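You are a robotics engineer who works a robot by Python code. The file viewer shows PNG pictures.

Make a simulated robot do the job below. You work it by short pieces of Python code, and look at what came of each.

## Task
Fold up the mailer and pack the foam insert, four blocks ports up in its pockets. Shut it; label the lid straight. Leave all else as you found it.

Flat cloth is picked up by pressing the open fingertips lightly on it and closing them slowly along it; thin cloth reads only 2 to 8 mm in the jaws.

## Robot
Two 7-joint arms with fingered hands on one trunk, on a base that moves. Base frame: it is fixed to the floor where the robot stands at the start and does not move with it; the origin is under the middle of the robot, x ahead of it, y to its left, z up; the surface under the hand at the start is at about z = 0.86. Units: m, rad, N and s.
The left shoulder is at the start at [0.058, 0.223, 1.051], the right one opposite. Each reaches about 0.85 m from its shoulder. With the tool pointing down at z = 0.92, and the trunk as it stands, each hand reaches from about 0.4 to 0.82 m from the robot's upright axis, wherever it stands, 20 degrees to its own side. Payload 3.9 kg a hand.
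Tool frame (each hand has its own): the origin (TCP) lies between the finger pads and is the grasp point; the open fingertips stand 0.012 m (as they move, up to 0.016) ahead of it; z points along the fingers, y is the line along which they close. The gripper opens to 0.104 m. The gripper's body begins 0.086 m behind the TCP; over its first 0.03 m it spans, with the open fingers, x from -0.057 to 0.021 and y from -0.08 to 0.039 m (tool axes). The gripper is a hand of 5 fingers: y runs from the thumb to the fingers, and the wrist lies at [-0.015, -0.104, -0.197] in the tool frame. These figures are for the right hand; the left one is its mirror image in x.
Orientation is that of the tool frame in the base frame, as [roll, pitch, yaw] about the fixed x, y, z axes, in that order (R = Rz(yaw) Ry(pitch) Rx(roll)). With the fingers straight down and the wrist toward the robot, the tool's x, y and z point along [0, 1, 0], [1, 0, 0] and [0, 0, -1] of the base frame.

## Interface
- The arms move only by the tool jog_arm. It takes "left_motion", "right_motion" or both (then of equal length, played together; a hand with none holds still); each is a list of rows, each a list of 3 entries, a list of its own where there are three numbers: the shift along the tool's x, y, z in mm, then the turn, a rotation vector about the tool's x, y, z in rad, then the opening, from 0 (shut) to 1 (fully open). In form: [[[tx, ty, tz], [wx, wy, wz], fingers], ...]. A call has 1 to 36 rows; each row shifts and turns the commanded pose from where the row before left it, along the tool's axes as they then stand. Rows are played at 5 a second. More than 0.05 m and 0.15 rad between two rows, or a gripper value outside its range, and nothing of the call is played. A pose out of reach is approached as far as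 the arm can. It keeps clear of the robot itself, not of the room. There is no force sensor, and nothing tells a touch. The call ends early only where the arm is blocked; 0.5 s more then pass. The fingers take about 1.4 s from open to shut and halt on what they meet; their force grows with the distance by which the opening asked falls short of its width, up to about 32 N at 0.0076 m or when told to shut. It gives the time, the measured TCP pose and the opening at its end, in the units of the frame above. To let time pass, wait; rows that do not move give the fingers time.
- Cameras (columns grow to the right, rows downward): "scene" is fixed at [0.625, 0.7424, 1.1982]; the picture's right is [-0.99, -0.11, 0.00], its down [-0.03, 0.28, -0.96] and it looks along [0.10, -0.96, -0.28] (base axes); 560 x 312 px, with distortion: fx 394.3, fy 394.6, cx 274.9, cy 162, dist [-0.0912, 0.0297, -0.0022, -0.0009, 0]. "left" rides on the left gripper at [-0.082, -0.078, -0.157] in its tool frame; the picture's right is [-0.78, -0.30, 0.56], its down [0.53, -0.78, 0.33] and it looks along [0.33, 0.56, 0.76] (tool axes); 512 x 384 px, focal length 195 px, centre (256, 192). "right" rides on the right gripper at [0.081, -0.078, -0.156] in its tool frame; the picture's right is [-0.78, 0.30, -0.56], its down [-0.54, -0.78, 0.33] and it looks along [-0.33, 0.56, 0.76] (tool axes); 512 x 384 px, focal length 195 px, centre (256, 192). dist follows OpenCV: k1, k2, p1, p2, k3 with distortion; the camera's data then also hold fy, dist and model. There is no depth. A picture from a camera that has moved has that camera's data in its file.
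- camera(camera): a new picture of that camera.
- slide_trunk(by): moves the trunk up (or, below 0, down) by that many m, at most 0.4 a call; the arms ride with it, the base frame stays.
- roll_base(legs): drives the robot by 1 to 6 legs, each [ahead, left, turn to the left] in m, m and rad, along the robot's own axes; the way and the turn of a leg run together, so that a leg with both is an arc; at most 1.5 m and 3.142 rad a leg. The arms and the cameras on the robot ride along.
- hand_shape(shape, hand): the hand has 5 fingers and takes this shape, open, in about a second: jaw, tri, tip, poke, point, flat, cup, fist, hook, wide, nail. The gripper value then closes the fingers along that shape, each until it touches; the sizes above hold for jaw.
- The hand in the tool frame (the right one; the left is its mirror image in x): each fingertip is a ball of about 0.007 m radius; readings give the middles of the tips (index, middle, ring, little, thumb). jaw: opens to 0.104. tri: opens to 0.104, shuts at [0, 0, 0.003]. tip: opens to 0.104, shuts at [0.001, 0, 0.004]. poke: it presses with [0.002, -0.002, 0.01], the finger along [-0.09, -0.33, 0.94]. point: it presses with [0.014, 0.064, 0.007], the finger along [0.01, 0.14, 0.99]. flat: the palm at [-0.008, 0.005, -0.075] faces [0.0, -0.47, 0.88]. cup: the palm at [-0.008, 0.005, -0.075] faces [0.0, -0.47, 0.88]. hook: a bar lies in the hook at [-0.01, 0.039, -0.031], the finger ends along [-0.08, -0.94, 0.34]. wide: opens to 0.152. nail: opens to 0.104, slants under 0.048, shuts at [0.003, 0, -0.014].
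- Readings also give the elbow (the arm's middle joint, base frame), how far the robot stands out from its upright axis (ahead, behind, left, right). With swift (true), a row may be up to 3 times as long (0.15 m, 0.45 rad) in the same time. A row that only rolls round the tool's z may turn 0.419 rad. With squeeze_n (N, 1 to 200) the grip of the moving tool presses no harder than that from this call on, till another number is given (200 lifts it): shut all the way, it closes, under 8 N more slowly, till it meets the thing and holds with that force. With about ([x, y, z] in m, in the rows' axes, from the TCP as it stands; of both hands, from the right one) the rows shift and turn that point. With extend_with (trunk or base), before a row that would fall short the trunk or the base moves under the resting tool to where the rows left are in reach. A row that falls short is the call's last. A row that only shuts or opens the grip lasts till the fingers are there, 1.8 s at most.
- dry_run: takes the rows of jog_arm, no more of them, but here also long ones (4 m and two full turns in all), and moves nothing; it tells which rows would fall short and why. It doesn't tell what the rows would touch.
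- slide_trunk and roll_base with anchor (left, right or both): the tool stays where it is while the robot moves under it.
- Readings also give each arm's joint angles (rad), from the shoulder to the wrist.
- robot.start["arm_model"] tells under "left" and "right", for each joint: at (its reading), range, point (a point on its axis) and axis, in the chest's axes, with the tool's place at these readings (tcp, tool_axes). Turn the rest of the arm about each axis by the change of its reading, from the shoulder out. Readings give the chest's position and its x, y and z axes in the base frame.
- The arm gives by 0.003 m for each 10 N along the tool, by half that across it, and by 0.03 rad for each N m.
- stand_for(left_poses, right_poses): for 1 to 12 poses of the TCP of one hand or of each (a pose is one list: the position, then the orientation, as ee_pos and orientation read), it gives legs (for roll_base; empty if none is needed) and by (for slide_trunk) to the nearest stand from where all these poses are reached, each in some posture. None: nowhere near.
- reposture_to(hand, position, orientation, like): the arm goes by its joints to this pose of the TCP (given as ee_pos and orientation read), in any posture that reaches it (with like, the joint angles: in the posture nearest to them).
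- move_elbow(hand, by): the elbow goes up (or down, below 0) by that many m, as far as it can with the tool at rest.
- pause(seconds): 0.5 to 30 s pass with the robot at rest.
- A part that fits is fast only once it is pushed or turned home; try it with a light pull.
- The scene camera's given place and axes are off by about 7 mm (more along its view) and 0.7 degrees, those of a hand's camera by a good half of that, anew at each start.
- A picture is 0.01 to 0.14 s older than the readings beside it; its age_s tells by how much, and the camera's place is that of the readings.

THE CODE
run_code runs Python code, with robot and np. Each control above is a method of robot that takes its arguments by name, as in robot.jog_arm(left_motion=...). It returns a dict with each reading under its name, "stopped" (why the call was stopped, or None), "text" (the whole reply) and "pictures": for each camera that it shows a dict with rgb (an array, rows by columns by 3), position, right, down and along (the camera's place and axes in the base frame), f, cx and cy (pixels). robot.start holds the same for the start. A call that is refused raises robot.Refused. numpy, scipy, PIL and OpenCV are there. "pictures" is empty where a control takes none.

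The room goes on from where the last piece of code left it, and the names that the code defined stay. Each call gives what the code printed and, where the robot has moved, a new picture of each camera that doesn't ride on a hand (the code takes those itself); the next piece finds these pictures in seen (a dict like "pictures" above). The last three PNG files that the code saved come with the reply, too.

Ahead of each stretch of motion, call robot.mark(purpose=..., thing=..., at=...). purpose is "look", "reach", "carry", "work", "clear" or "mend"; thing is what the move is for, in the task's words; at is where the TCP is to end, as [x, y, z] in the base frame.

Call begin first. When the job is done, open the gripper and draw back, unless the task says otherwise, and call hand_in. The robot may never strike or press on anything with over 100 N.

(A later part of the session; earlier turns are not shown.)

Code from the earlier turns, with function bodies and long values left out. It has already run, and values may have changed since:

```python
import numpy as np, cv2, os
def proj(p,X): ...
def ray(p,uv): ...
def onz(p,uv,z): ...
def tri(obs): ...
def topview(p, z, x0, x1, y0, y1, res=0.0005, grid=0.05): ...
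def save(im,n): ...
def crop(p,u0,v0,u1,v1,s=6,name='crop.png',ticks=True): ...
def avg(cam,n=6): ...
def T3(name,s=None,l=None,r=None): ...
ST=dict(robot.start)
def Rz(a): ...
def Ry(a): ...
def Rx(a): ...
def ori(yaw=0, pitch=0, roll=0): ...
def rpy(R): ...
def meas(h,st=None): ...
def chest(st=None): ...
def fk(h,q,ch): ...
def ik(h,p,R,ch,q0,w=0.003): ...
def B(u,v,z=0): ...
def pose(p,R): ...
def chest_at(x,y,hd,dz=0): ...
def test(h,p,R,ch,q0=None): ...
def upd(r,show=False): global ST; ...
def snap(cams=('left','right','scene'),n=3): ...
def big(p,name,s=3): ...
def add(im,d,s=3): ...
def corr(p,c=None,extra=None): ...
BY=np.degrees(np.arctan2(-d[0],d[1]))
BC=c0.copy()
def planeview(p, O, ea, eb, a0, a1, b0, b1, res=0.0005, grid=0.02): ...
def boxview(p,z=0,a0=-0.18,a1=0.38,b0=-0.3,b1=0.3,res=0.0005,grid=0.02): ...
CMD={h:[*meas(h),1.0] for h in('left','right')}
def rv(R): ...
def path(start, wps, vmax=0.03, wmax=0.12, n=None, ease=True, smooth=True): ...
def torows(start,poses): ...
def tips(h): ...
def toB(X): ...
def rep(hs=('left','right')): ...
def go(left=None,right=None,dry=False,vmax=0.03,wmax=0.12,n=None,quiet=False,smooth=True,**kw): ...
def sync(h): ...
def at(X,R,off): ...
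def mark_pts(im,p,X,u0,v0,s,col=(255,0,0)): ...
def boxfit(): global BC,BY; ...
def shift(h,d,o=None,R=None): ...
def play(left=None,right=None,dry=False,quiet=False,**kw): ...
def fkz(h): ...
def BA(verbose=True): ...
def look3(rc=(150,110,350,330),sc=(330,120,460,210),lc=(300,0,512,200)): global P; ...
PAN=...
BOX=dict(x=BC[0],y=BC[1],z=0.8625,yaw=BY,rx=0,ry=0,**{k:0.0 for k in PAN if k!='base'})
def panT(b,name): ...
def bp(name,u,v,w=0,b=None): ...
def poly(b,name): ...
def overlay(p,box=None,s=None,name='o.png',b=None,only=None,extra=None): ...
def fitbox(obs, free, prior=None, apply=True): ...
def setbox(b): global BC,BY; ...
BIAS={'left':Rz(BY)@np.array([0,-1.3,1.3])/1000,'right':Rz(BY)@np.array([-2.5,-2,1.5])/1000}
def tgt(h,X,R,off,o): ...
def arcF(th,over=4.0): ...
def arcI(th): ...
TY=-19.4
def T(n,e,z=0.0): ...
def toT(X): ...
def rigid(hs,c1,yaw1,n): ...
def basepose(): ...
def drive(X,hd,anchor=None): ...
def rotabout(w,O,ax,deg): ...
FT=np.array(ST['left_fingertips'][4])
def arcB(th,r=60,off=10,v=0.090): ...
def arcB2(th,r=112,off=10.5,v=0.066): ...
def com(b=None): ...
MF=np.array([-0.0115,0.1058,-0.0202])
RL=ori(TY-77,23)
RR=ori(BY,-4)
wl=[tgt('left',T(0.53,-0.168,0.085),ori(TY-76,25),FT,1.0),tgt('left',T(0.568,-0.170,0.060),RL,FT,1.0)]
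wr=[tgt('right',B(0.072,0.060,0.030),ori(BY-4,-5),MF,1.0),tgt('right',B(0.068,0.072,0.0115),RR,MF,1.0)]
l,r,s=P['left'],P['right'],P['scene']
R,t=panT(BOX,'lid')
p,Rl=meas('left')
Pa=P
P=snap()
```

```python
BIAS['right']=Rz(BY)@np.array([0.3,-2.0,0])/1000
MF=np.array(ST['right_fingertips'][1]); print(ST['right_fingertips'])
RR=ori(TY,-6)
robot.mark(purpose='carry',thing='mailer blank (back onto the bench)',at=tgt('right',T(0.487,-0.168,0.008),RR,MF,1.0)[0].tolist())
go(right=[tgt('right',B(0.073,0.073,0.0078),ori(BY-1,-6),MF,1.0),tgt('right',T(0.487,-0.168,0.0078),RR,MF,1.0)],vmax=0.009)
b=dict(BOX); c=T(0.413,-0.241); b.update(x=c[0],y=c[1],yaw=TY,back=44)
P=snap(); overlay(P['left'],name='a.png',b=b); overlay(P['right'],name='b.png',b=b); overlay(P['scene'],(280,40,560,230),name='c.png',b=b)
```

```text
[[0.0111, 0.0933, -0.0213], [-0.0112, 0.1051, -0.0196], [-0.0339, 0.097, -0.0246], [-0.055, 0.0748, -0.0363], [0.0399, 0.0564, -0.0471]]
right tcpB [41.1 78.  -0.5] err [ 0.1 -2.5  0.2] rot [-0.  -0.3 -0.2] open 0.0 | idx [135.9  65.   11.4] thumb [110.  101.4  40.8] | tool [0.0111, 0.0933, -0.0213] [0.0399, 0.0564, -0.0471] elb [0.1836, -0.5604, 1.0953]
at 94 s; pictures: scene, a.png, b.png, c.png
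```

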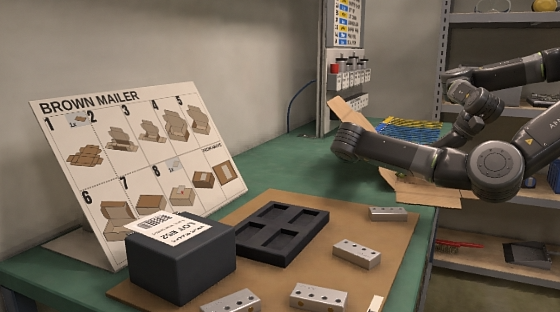

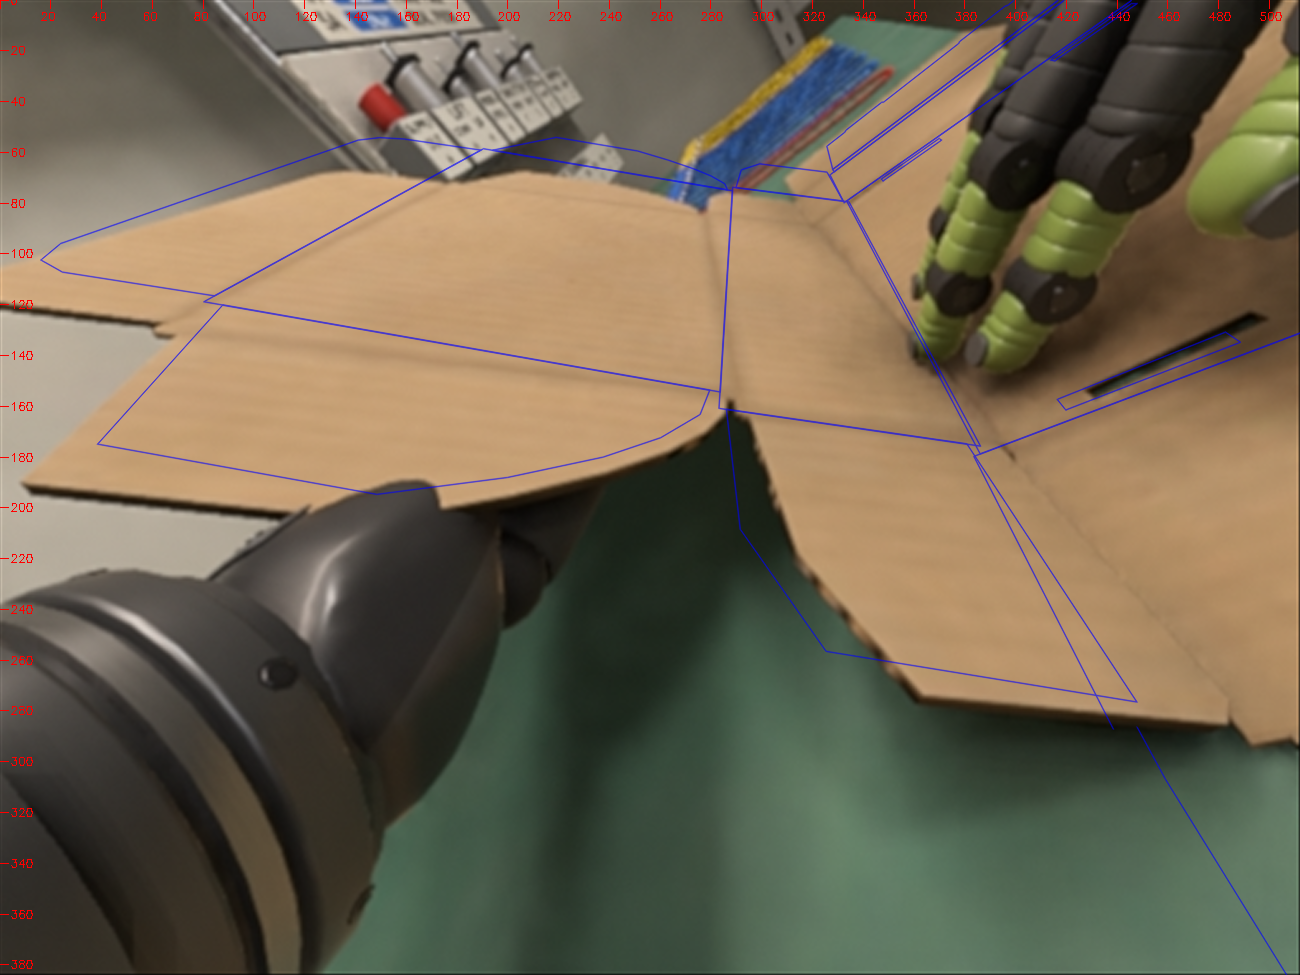

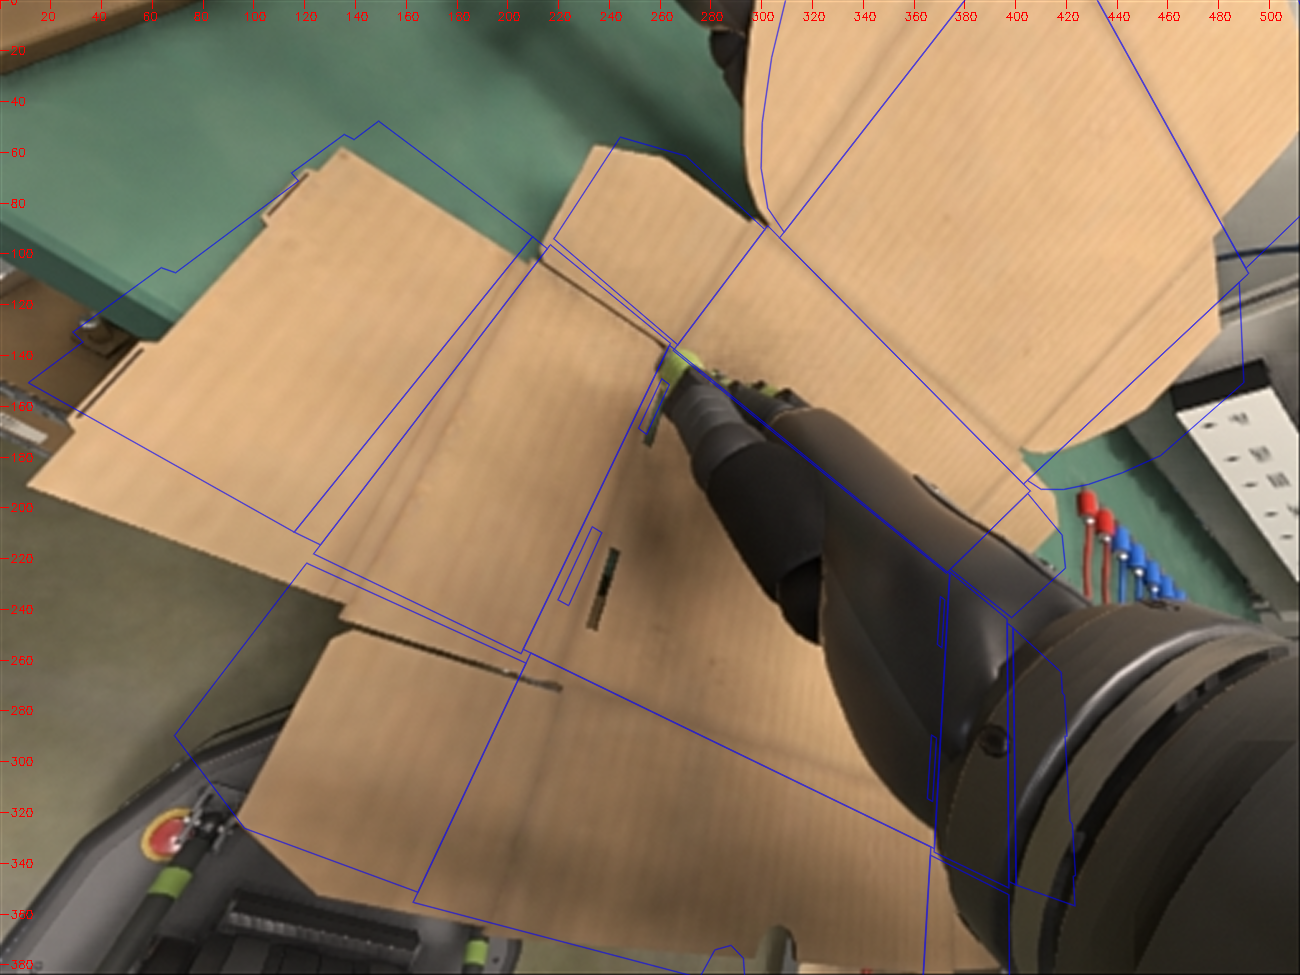

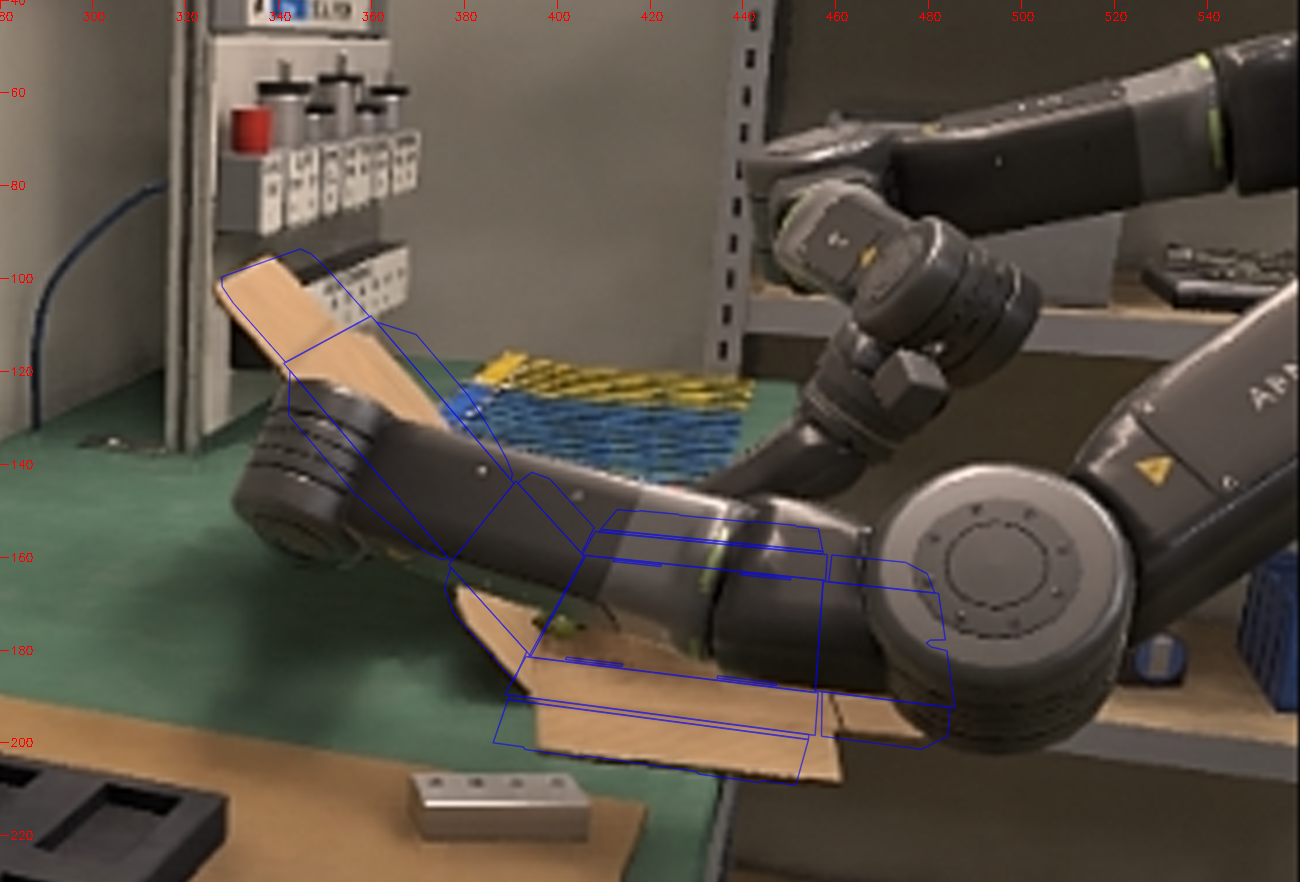

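```python
l,r,s=P['left'],P['right'],P['scene']
BOX.update(b); BOX.update(yaw=-13)
fitbox([(l,'lid',147,112,288,160),(l,'lid',295.5,107,60,130),(l,'wingL',268,167,8,190.5),(l,'base',41,112,463,139.5),(l,'earBL',128,187,362,274),(l,'base',78.5,116,399.5,180),
 (r,'base',-41,112,237.5,232),(r,'inL',71,261,135,57),(r,'inL',-71,261,10,191),(r,'base',-78.5,116,221.5,271),(r,'earFL',-128,187,93,325),(r,'earBL',128,187,234,57),(r,'lid',147,110,302,89),
 (r,'lid',295.5,-107,481,88),(r,'wingR',268,-167,481,130),(r,'lid',147,-110,402,177),
 (s,'inL',-71,261,461.5,208),(s,'tuck',357,-92,337.5,95.5)],['x','y','yaw','back','lid','earBL','wingL','tuck'])
print('centre',toT(BC),'com',toT(com()))
R,t=panT(BOX,'lid'); print('left tips in lid frame',((tips('left')-t)@R*1000).round(0)); print((toB(tips('right'))*1000).round(0)); print((toB(tips('left'))*1000).round(0))
overlay(P['right'],name='b.png')
```

```text
{'x': np.float64(0.3153), 'y': np.float64(-0.3732), 'yaw': np.float64(-12.6), 'back': np.float64(44.6), 'lid': np.float64(0.5), 'earBL': np.float64(0.3), 'wingL': np.float64(1.9), 'tuck': np.float64(-1.3)} res [[0.8, -0.4], [0.0, -0.5], [-0.8, 0.6], [-4.7, 0.9], [-2.3, -1.7], [-7.0, -3.7], [-0.7, 0.3], [-1.5, 1.5], [-0.6, 1.9], [-1.1, 0.8], [-0.7, -0.6], [-0.6, 0.6], [-1.9, -0.3], [-0.3, 0.3], [-1.3, 0.2], [-0.6, 0.6], [0.5, -0.1], [-0.2, -0.2]]
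centre [ 0.42137539 -0.24723619  0.        ] com [ 0.48044335 -0.24023531  0.04010406]
left tips in lid frame [[195.  17. -40.]
 [213.  10. -57.]
 [228.  22. -71.]
 [239.  50. -84.]
 [176.  59. -12.]]
[[ 65.  94.  11.]
 [ 75.  70.   7.]
 [ 64.  49.  14.]
 [ 41.  30.  28.]
 [ 35. 126.  41.]]
[[188.  17.  55.]
 [213.  10.  56.]
 [234.  22.  56.]
 [251.  50.  55.]
 [155.  59.  61.]]
at 94 s; pictures: b.png
```

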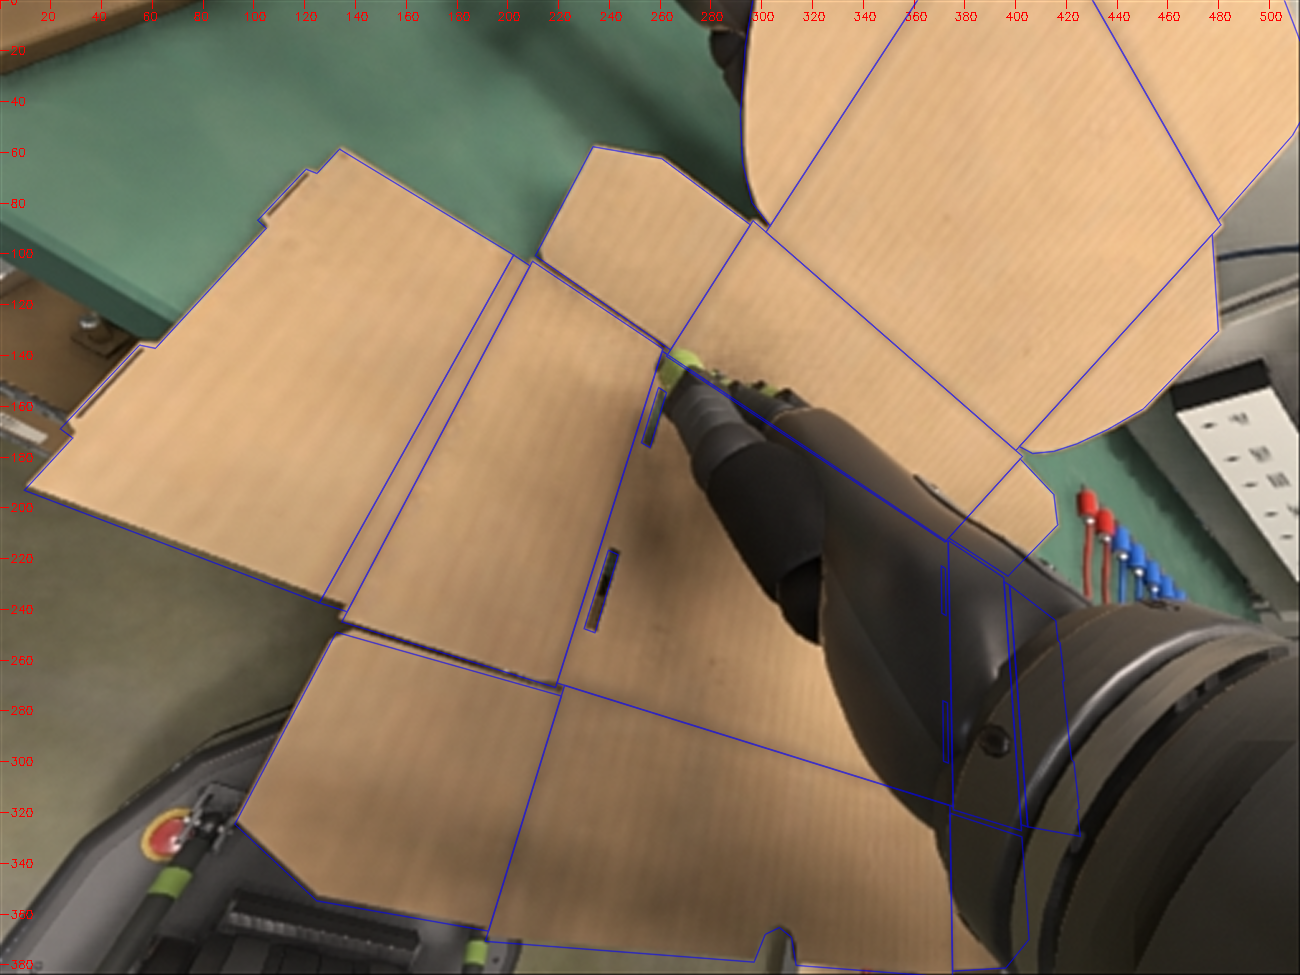

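```python
BIAS['left']=Rz(BY)@np.array([0.8,-1.7,0.5])/1000; FT=np.array([-0.0405,0.057,-0.047])
RL=ori(BY-84,24)
def arcB3(th,r=98,off=10.5,v=0.052):
    t=np.radians(th); u=76.5+r*np.cos(t)+off*np.sin(t); z=r*np.sin(t)-off*np.cos(t)
    return tgt('left',B(u/1000,v,z/1000),RL,FT,1.0)
ths=[48,55,63,72,81,90,98,106,113,118,122]
L_=[arcB3(t,v=0.059-0.007*min(1,(i+1)/5)) for i,t in enumerate(ths)]
R2=[tgt('right',B((77.9-7/np.tan(np.radians(90-t/2)))/1000,0.070,0.0058),ori(TY,-6+13*min(1,(i+1)/8)),MF,1.0) for i,t in enumerate(ths)]
r=play(left=L_,right=R2,dry=True)
if 'every row' in r['text']:
    robot.mark(purpose='work',thing='mailer back wall',at=L_[-1][0].tolist())
    play(left=L_,right=R2); print((toB(tips('right'))*1000).round(0))
    b=dict(BOX); b.update(back=120,lid=2)
    P=snap(); overlay(P['left'],name='a.png',b=b); overlay(P['right'],name='b.png',b=b); overlay(P['scene'],(280,40,560,230),name='c.png',b=b)
```

```text
11 rows: ['every row is in reach']
left tcpB [69.  91.1 23.7] err [-0.5  0.4  1.6] rot [-0.1  0.1  0.3] open 0.0 | idx [65.5 12.2 84.5] thumb [34.3 53.2 90.5] | tool [-0.0122, 0.096, -0.0236] [-0.0387, 0.0582, -0.0471] elb [0.2399, 0.0945, 0.9531]
right tcpB [-34.8  93.4 -25.3] err [ 0.4 -1.7  1.2] rot [-0.3 -0.5 -0.2] open 0.0 | idx [57.7 94.1 10.2] thumb [ 19.3 127.1  28.8] | tool [0.0118, 0.0956, -0.0231] [0.0399, 0.0564, -0.0471] elb [0.187, -0.5423, 1.0819]
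[[ 58.  94.  10.]
 [ 65.  71.   5.]
 [ 53.  49.  12.]
 [ 27.  30.  21.]
 [ 19. 127.  29.]]
at 96 s; pictures: scene, a.png, b.png, c.png
```

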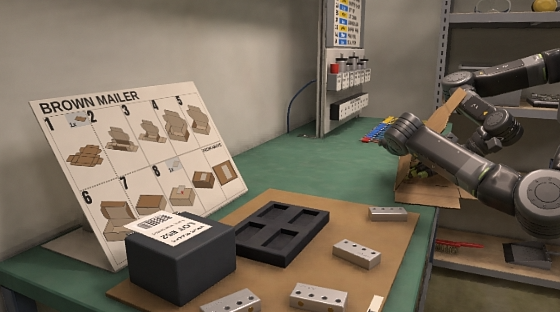

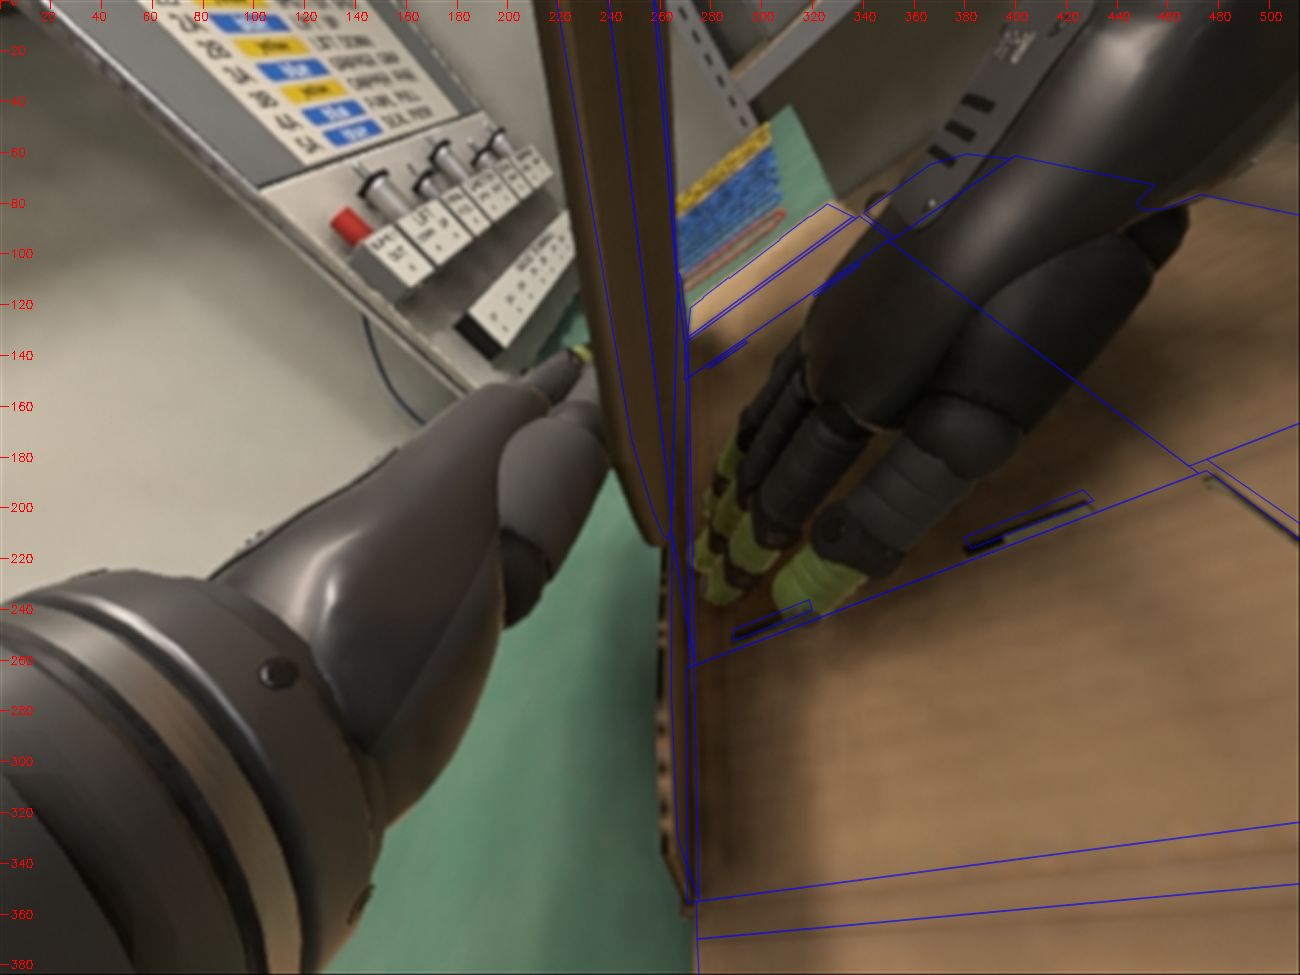

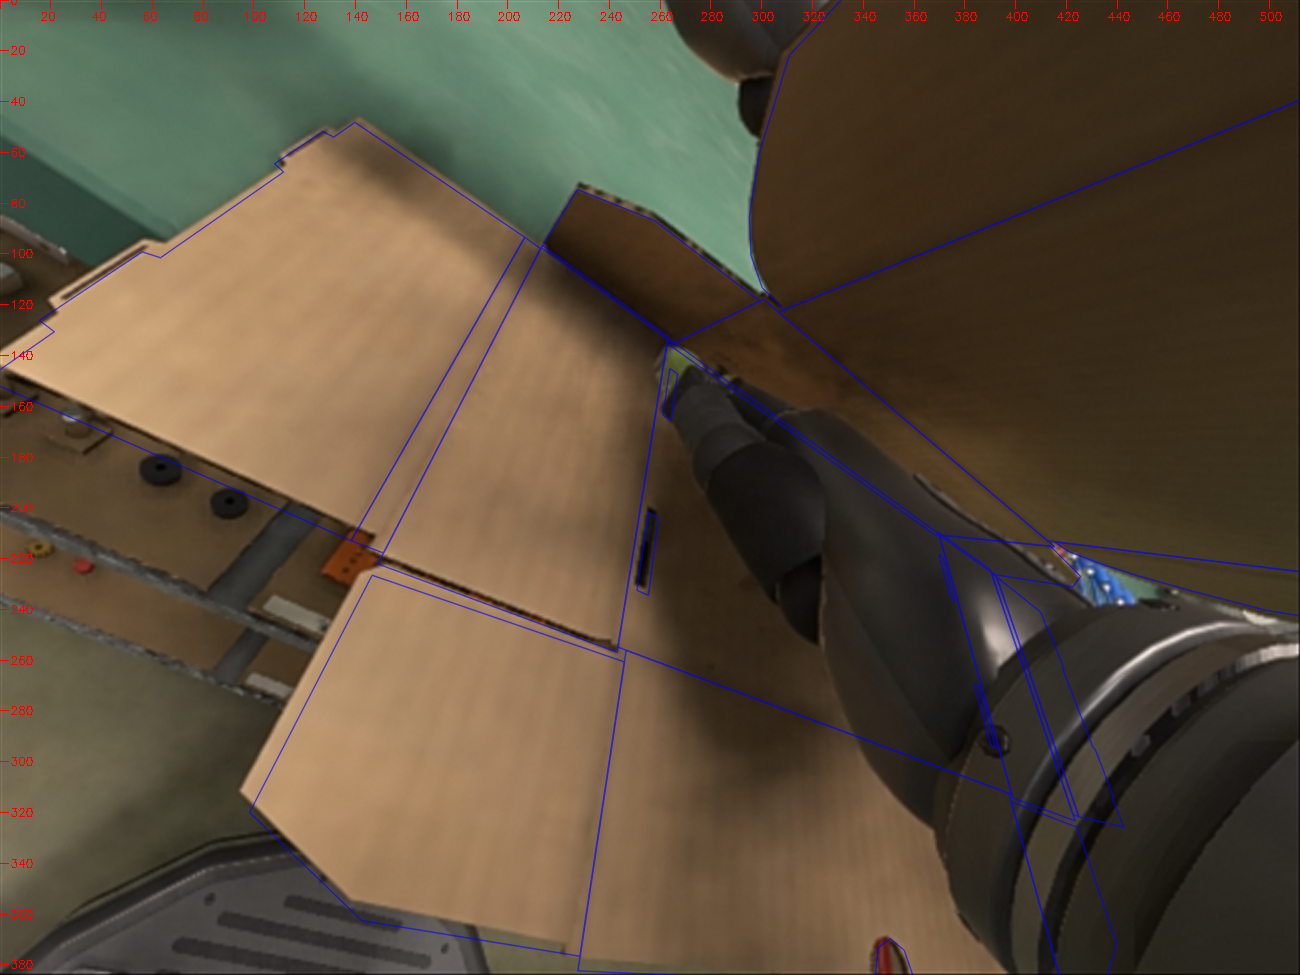

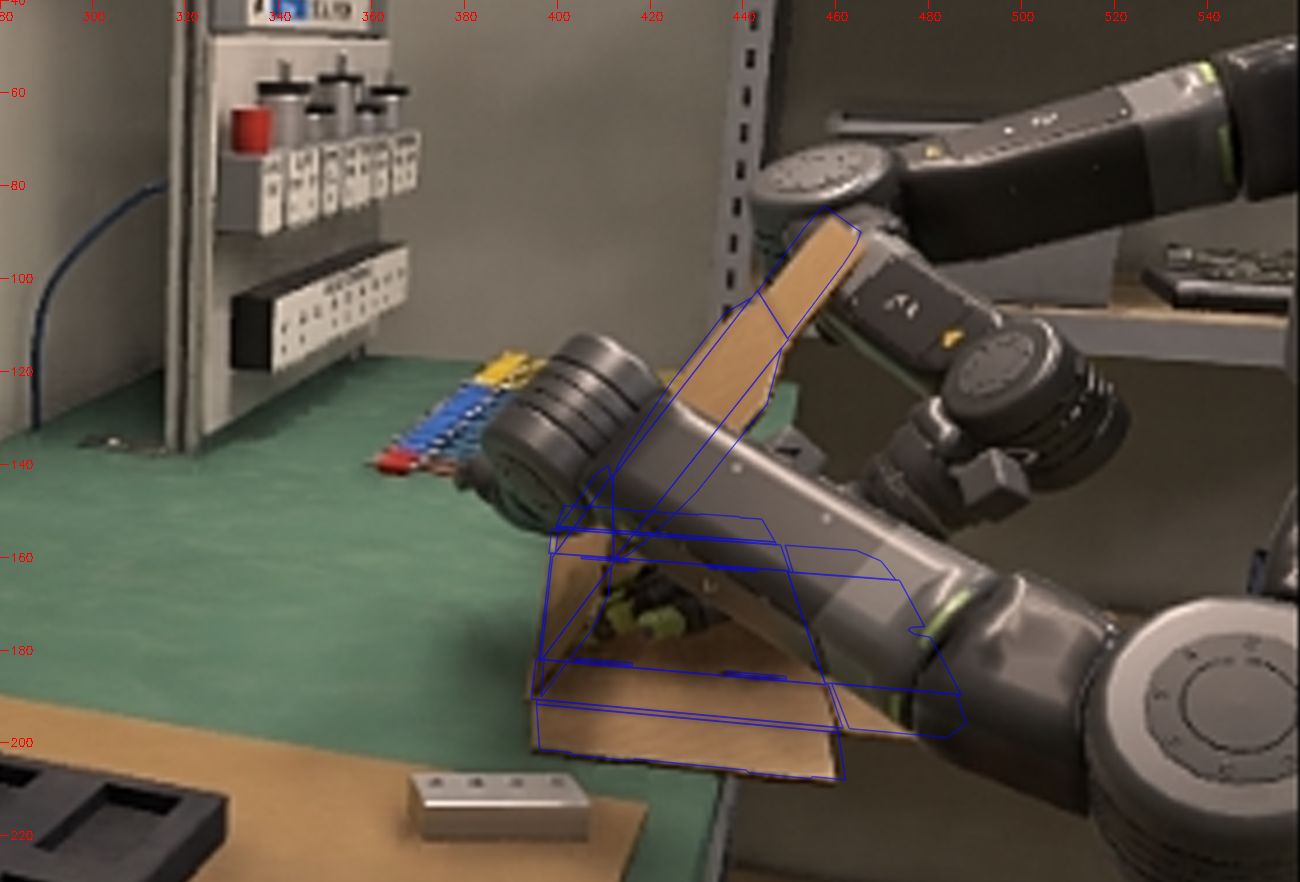

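```python
ths=[127,133,138,142,146,148]
L_=[arcB3(t) for t in ths]
R2=[tgt('right',B((77-7/np.tan(np.radians(90-t/2)))/1000,0.070,0.0064),ori(TY,7+11*min(1,(i+1)/4)),MF,1.0) for i,t in enumerate(ths)]
r=play(left=L_,right=R2,dry=True)
if 'every row' in r['text']:
    play(left=L_,right=R2); print((toB(tips('right'))*1000).round(0))
    b=dict(BOX); b.update(back=146,lid=2)
    P=snap(); overlay(P['left'],name='a.png',b=b); overlay(P['right'],name='b.png',b=b); overlay(P['scene'],(280,40,560,230),name='c.png',b=b)
```

```text
6 rows: ['every row is in reach']
left tcpB [38.  89.6  2.5] err [ 3.  -1.1  8.3] rot [-1.1  1.7  1.2] open 0.0 | idx [37.1 12.2 65.2] thumb [10.5 53.5 73.7] | tool [-0.0122, 0.096, -0.0236] [-0.0337, 0.0594, -0.0497] elb [0.2185, 0.1097, 0.9433]
right tcpB [-41.5  91.5 -45.9] err [-1.6 -2.6 -1.2] rot [-0.2  0.   0.3] open 0.0961 | idx [42.4 94.4  7.6] thumb [  1.9 126.9  16.2] | tool [0.0122, 0.0955, -0.0252] [0.0399, 0.0564, -0.0471] elb [0.181, -0.5254, 1.0525]
[[ 42.  94.   8.]
 [ 50.  71.   5.]
 [ 40.  49.   7.]
 [ 12.  30.  12.]
 [  2. 127.  16.]]
at 98 s; pictures: scene, a.png, b.png, c.png
```

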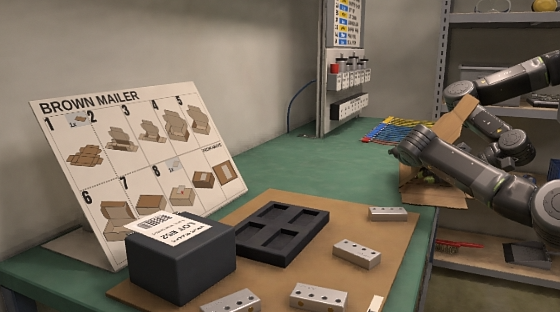

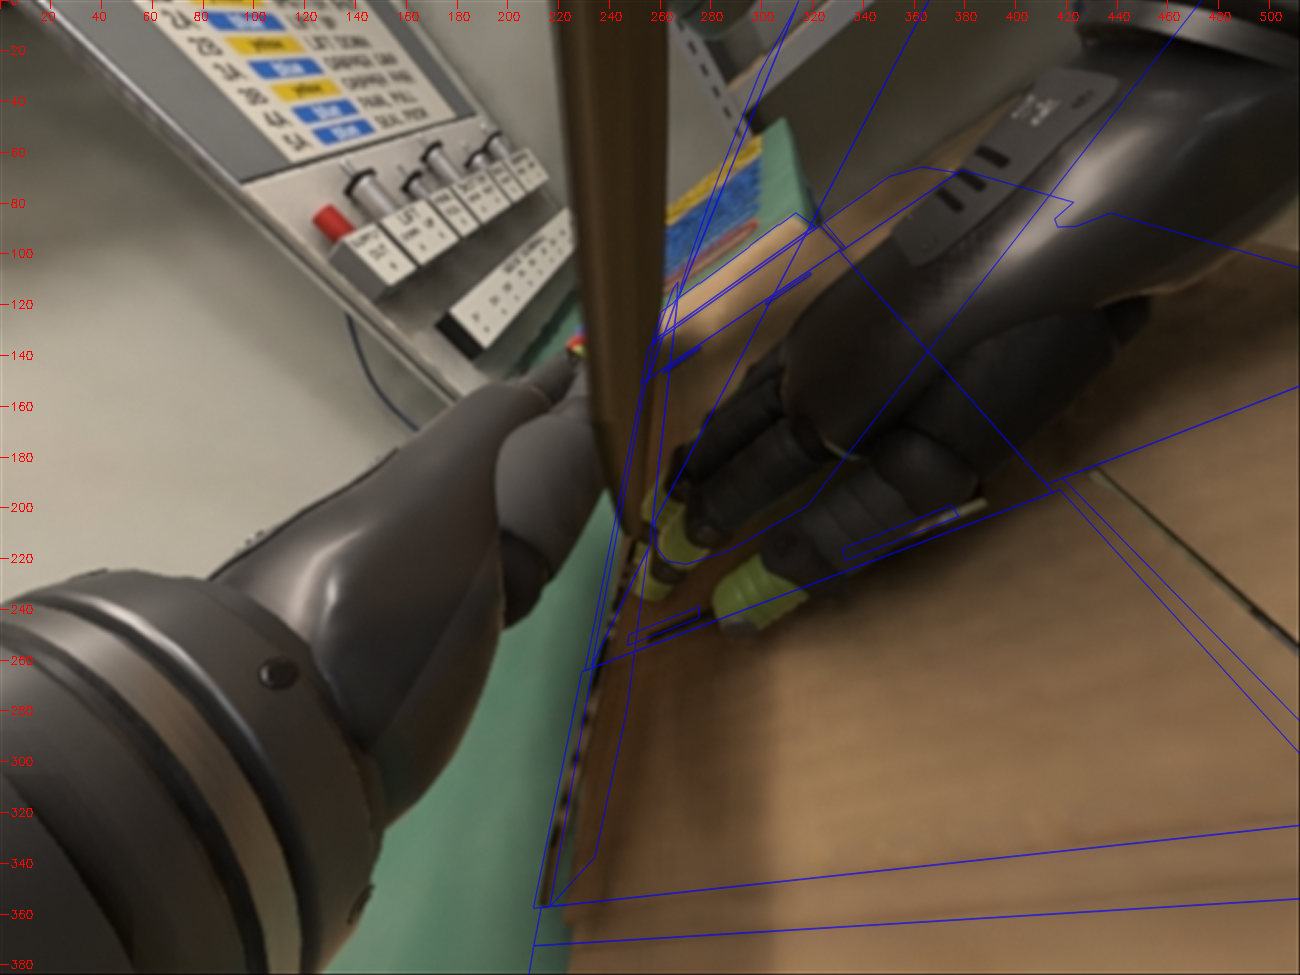

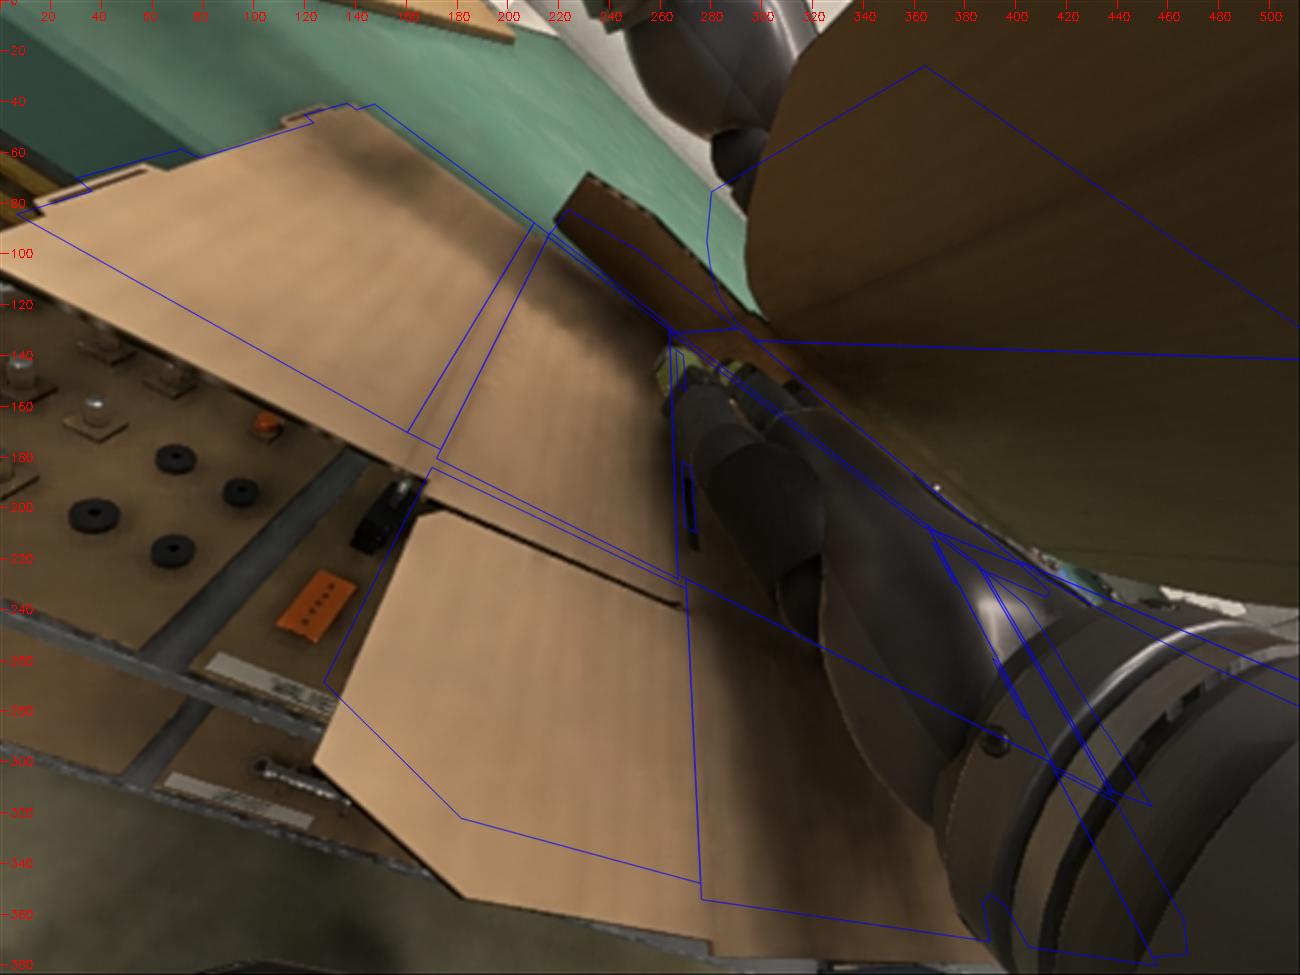

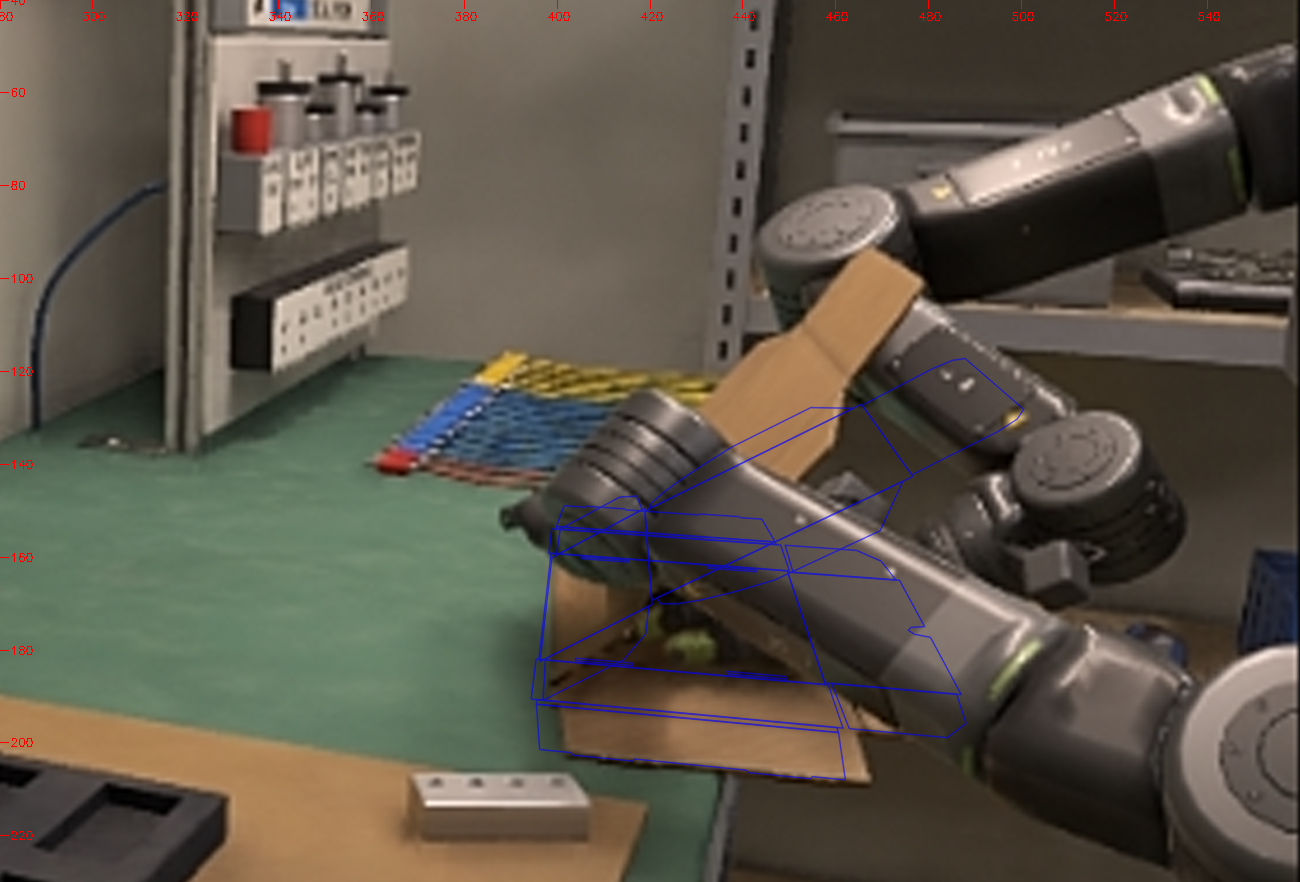

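```python
l,r,s=P['left'],P['right'],P['scene']
BOX.update(back=130,lid=0)
fitbox([(l,'lid',147,112,249,212),(l,'base',-56.5,112,388,198),(l,'base',-78.5,116,431,186),(l,'base',56.5,112,256,251),(l,'earBL',128,187,213,356),
 (r,'inL',71,261,139.5,41),(r,'base',-78.5,116,268,238.5),(r,'earFL',-128,187,123,300),(r,'front',-146.3,115,280,376),(r,'earBL',128,187,231.5,68),(r,'earBL',81,187,218,86),(r,'lid',147,110,302,127),
 (s,'inL',-71,261,467.5,208.5),(s,'inL',71,261,401,202.5),(s,'tuck',357,-92,467.5,93.5),(s,'tuck',357,92,478.5,101),(s,'wingL',268,167,459.5,135)],['x','y','yaw','back','lid','earBL','wingL','tuck'])
R,t=panT(BOX,'back'); print('right tips in back frame',((tips('right')-t)@R*1000).round(0)); print((toB(tips('right'))*1000).round(0))
R,t=panT(BOX,'lid'); print('left tips in lid frame',((tips('left')-t)@R*1000).round(0))
overlay(P['left'],name='a.png'); overlay(P['right'],name='b.png')
```

```text
{'x': np.float64(0.311), 'y': np.float64(-0.3709), 'yaw': np.float64(-11.3), 'back': np.float64(137.3), 'lid': np.float64(-6.7), 'earBL': np.float64(-7.0), 'wingL': np.float64(-6.8), 'tuck': np.float64(-17.0)} res [[1.1, -7.2], [-0.4, -1.7], [-1.0, -1.8], [-2.7, 0.9], [-0.1, -21.8], [-0.5, -1.1], [2.0, 0.4], [-3.4, -3.7], [0.9, 0.8], [-1.5, -0.9], [-1.5, 0.4], [-1.2, -2.2], [-0.3, -0.2], [-0.0, -0.2], [-0.5, -0.0], [0.4, 0.1], [-0.5, 0.6]]
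right tips in back frame [[102.  92.  11.]
 [ 96.  69.   7.]
 [105.  47.  14.]
 [129.  29.  29.]
 [138. 125.  31.]]
[[ 49.  92.   8.]
 [ 57.  69.   5.]
 [ 46.  47.   7.]
 [ 17.  29.  12.]
 [ 10. 125.  16.]]
left tips in lid frame [[150.  10. -26.]
 [134.   2. -45.]
 [120.  14. -61.]
 [106.  41. -73.]
 [173.  52. -13.]]
at 98 s; pictures: a.png, b.png
```

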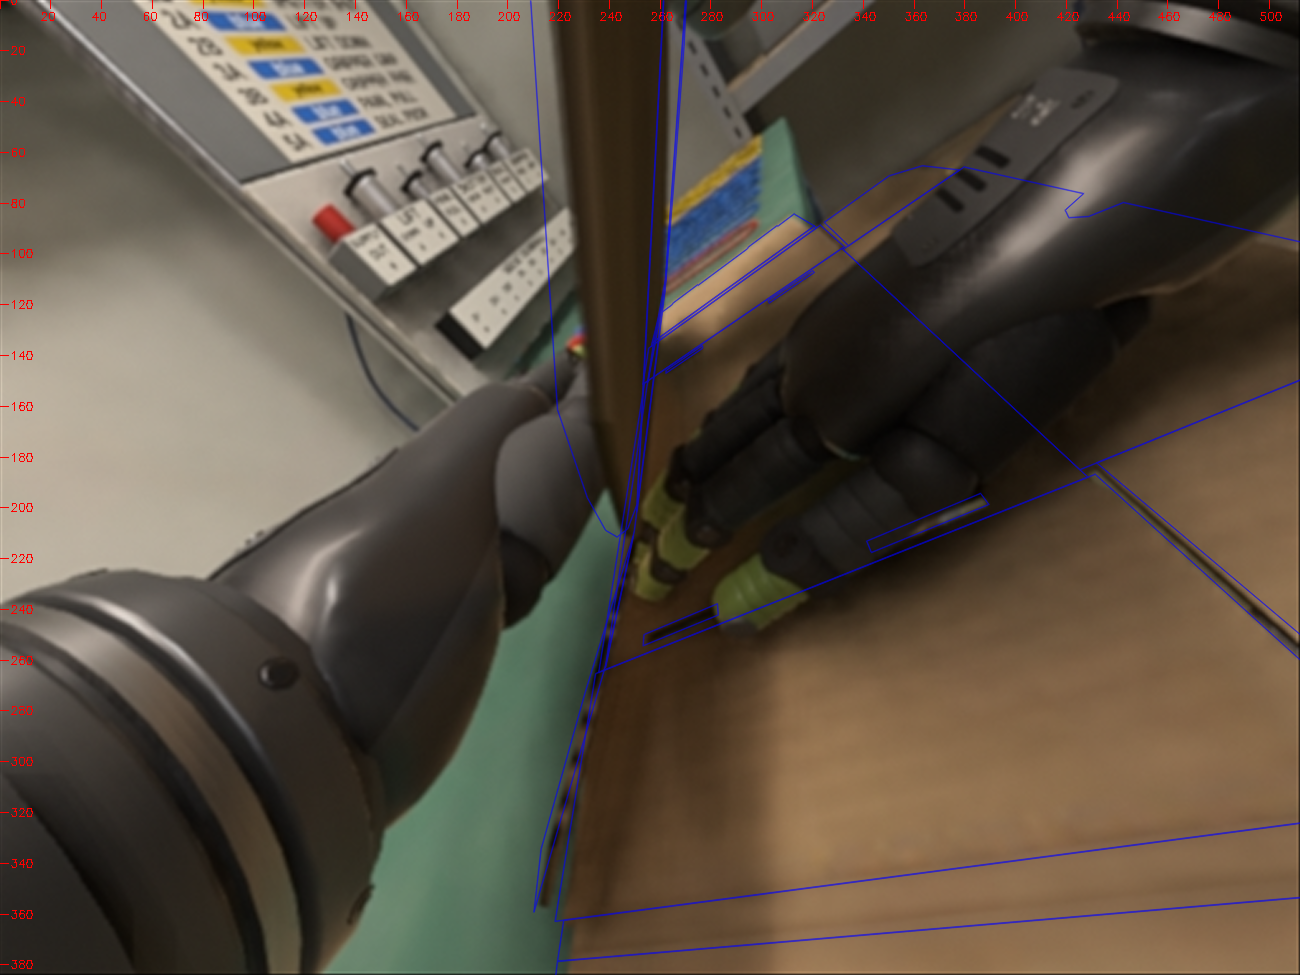

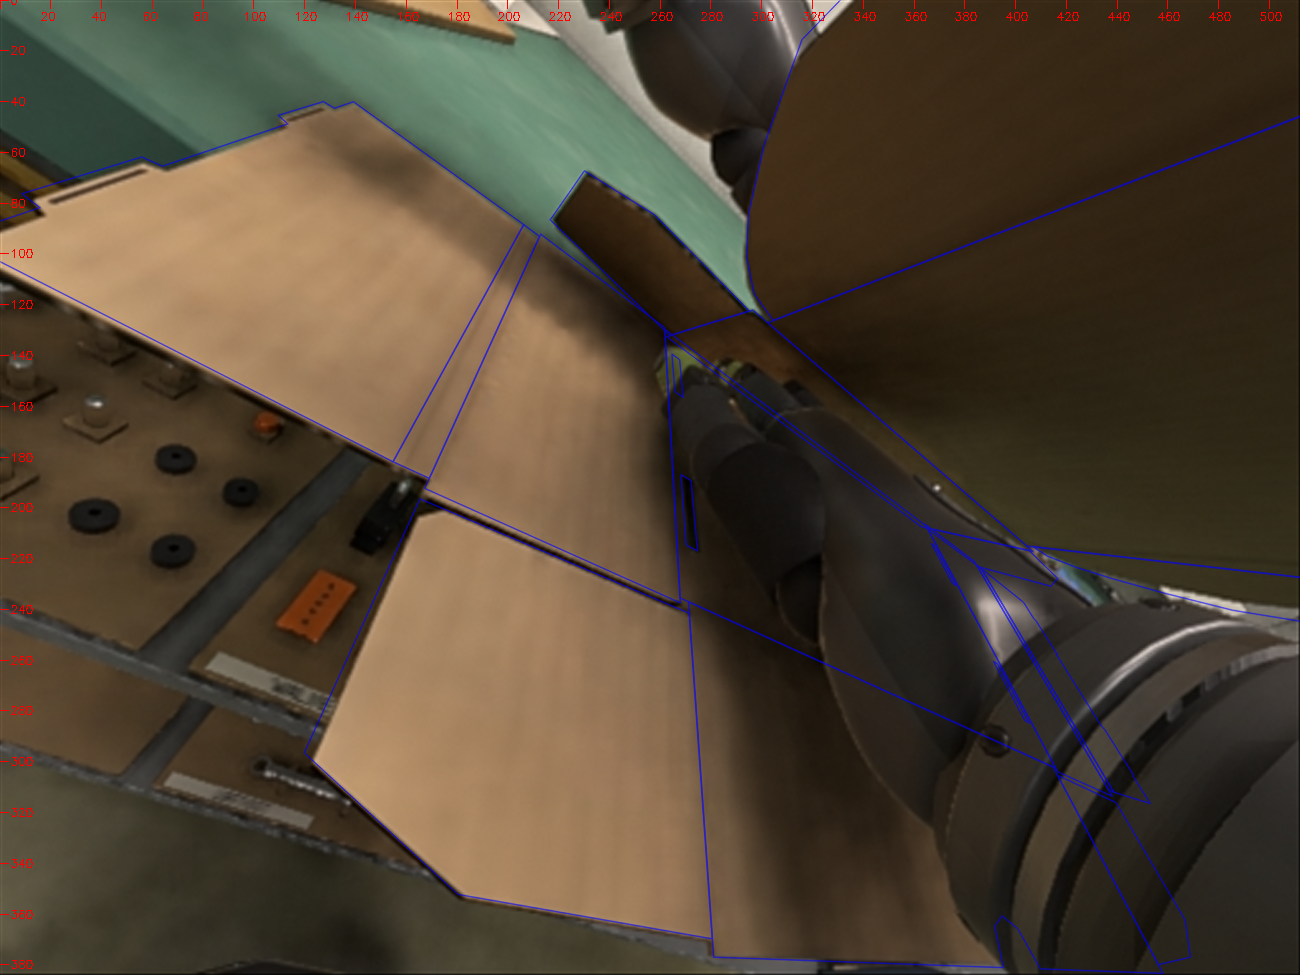

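```python
rep()
print(BOX,BC,BY)
print(PAN)
```

```text
left tcpB [44.8 87.3  2.5] err [ 3.  -1.1  8.3] rot [-1.1  1.7  1.2] open 0.0 | idx [42.   9.9 65.2] thumb [16.4 51.8 73.7] | tool [-0.0122, 0.096, -0.0236] [-0.0337, 0.0594, -0.0497] elb [0.2185, 0.1097, 0.9433]
right tcpB [-34.6  91.  -45.9] err [-1.6 -2.6 -1.2] rot [-0.2  0.   0.3] open 0.0961 | idx [49.3 92.   7.6] thumb [  9.5 125.4  16.2] | tool [0.0122, 0.0955, -0.0252] [0.0399, 0.0564, -0.0471] elb [0.181, -0.5254, 1.0525]
{'x': np.float64(0.311036107199964), 'y': np.float64(-0.3708520662781962), 'z': 0.8625, 'yaw': np.float64(-11.282222659780562), 'rx': 0, 'ry': 0, 'front': 0.0, 'back': np.float64(137.33765920539668), 'lid': np.float64(-6.683438270524072), 'tuck': np.float64(-16.965294508438703), 'earFL': 0.0, 'earBL': np.float64(-7.007099130610718), 'wingL': np.float64(-6.7521148839057545), 'sideL': 0.0, 'stripL': 0.0, 'inL': 0.0, 'earFR': 0.0, 'earBR': 0.0, 'wingR': 0.0, 'sideR': 0.0, 'stripR': 0.0, 'inR': 0.0} [ 0.31103611 -0.37085207  0.8625    ] -11.282222659780562
{'base': (None, None, None, [(-76.5, -118), (-76.5, 118), (76.5, 118), (76.5, -118)]), 'front': ('base', (-76.5, 0), (-1, 0), [(-76.5, 115), (-146.3, 115), (-146.3, 11), (-138, 7), (-135.5, 0), (-138, -7), (-146.3, -11), (-146.3, -115), (-76.5, -115)]), 'back': ('base', (76.5, 0), (1, 0), [(76.5, 115), (146, 115), (146, -115), (76.5, -115)]), 'lid': ('back', (146, 0), (1, 0), [(146, 107), (295.5, 107), (295.5, -107), (146, -107)]), 'tuck': ('lid', (295.5, 0), (1, 0), [(295.5, 103), (342, 103), (354, 98), (360, 86), (360, -86), (354, -98), (342, -103), (295.5, -103)]), 'earFL': ('front', (0, 115), (0, 1), [(-80, 115), (-144, 115), (-141, 162), (-128, 187), (-81, 187)]), 'earBL': ('back', (0, 115), (0, 1), [(80, 115), (144, 115), (141, 162),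 (128, 187), (81, 187)]), 'wingL': ('lid', (0, 107), (0, 1), [(149, 107), (151, 120), (160, 133), (172, 144), (190, 156), (212, 167), (268, 167), (290, 107)]), 'sideL': ('base', (0, 118), (0, 1), [(-78, 118), (-78, 187), (78, 187), (78, 118)]), 'stripL': ('sideL', (0, 187), (0, 1), [(-75, 187), (-75, 194.5), (75, 194.5), (75, 187)]), 'inL': ('stripL', (0, 194.5), (0, 1), [(-75, 194.5), (-71, 261), (-56, 261), (-55, 264), (-27, 264), (-26, 261), (26, 261), (27, 264), (55, 264), (56, 261), (71, 261), (75, 194.5)]), 'earFR': ('front', (0, -115), (0, -1), [(-80, -115), (-144, -115), (-141, -162), (-128, -187), (-81, -187)]), 'earBR': ('back', (0, -115), (0, -1), [(80, -115), (144, -115), (141, -162), (128, -187), (81, -187)]), 'wingR': ('lid', (0, -107), (0, -1), [(149, -107), (151, -120), (160, -133), (172, -144), (190, -156), (212, -167), (268, -167), (290, -107)]), 'sideR': ('base', (0, -118), (0, -1), [(-78, -118), (-78, -187), (78, -187), (78, -118)]), 'stripR': ('sideR', (0, -187), (0, -1), [(-75, -187), (-75, -194.5), (75, -194.5), (75, -187)]), 'inR': ('stripR', (0, -194.5), (0, -1), [(-75, -194.5), (-71, -261), (-56, -261), (-55, -264), (-27, -264), (-26, -261), (26, -261), (27, -264), (55, -264), (56, -261), (71, -261), (75, -194.5)])}
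at 98 s; pictures: none, as the robot has not moved
```

```python
snap()
big(P['scene'],'s.png',3); big(P['left'],'l.png',2); big(P['right'],'r.png',2)
```

```text
at 98 s; pictures: s.png, l.png, r.png
```

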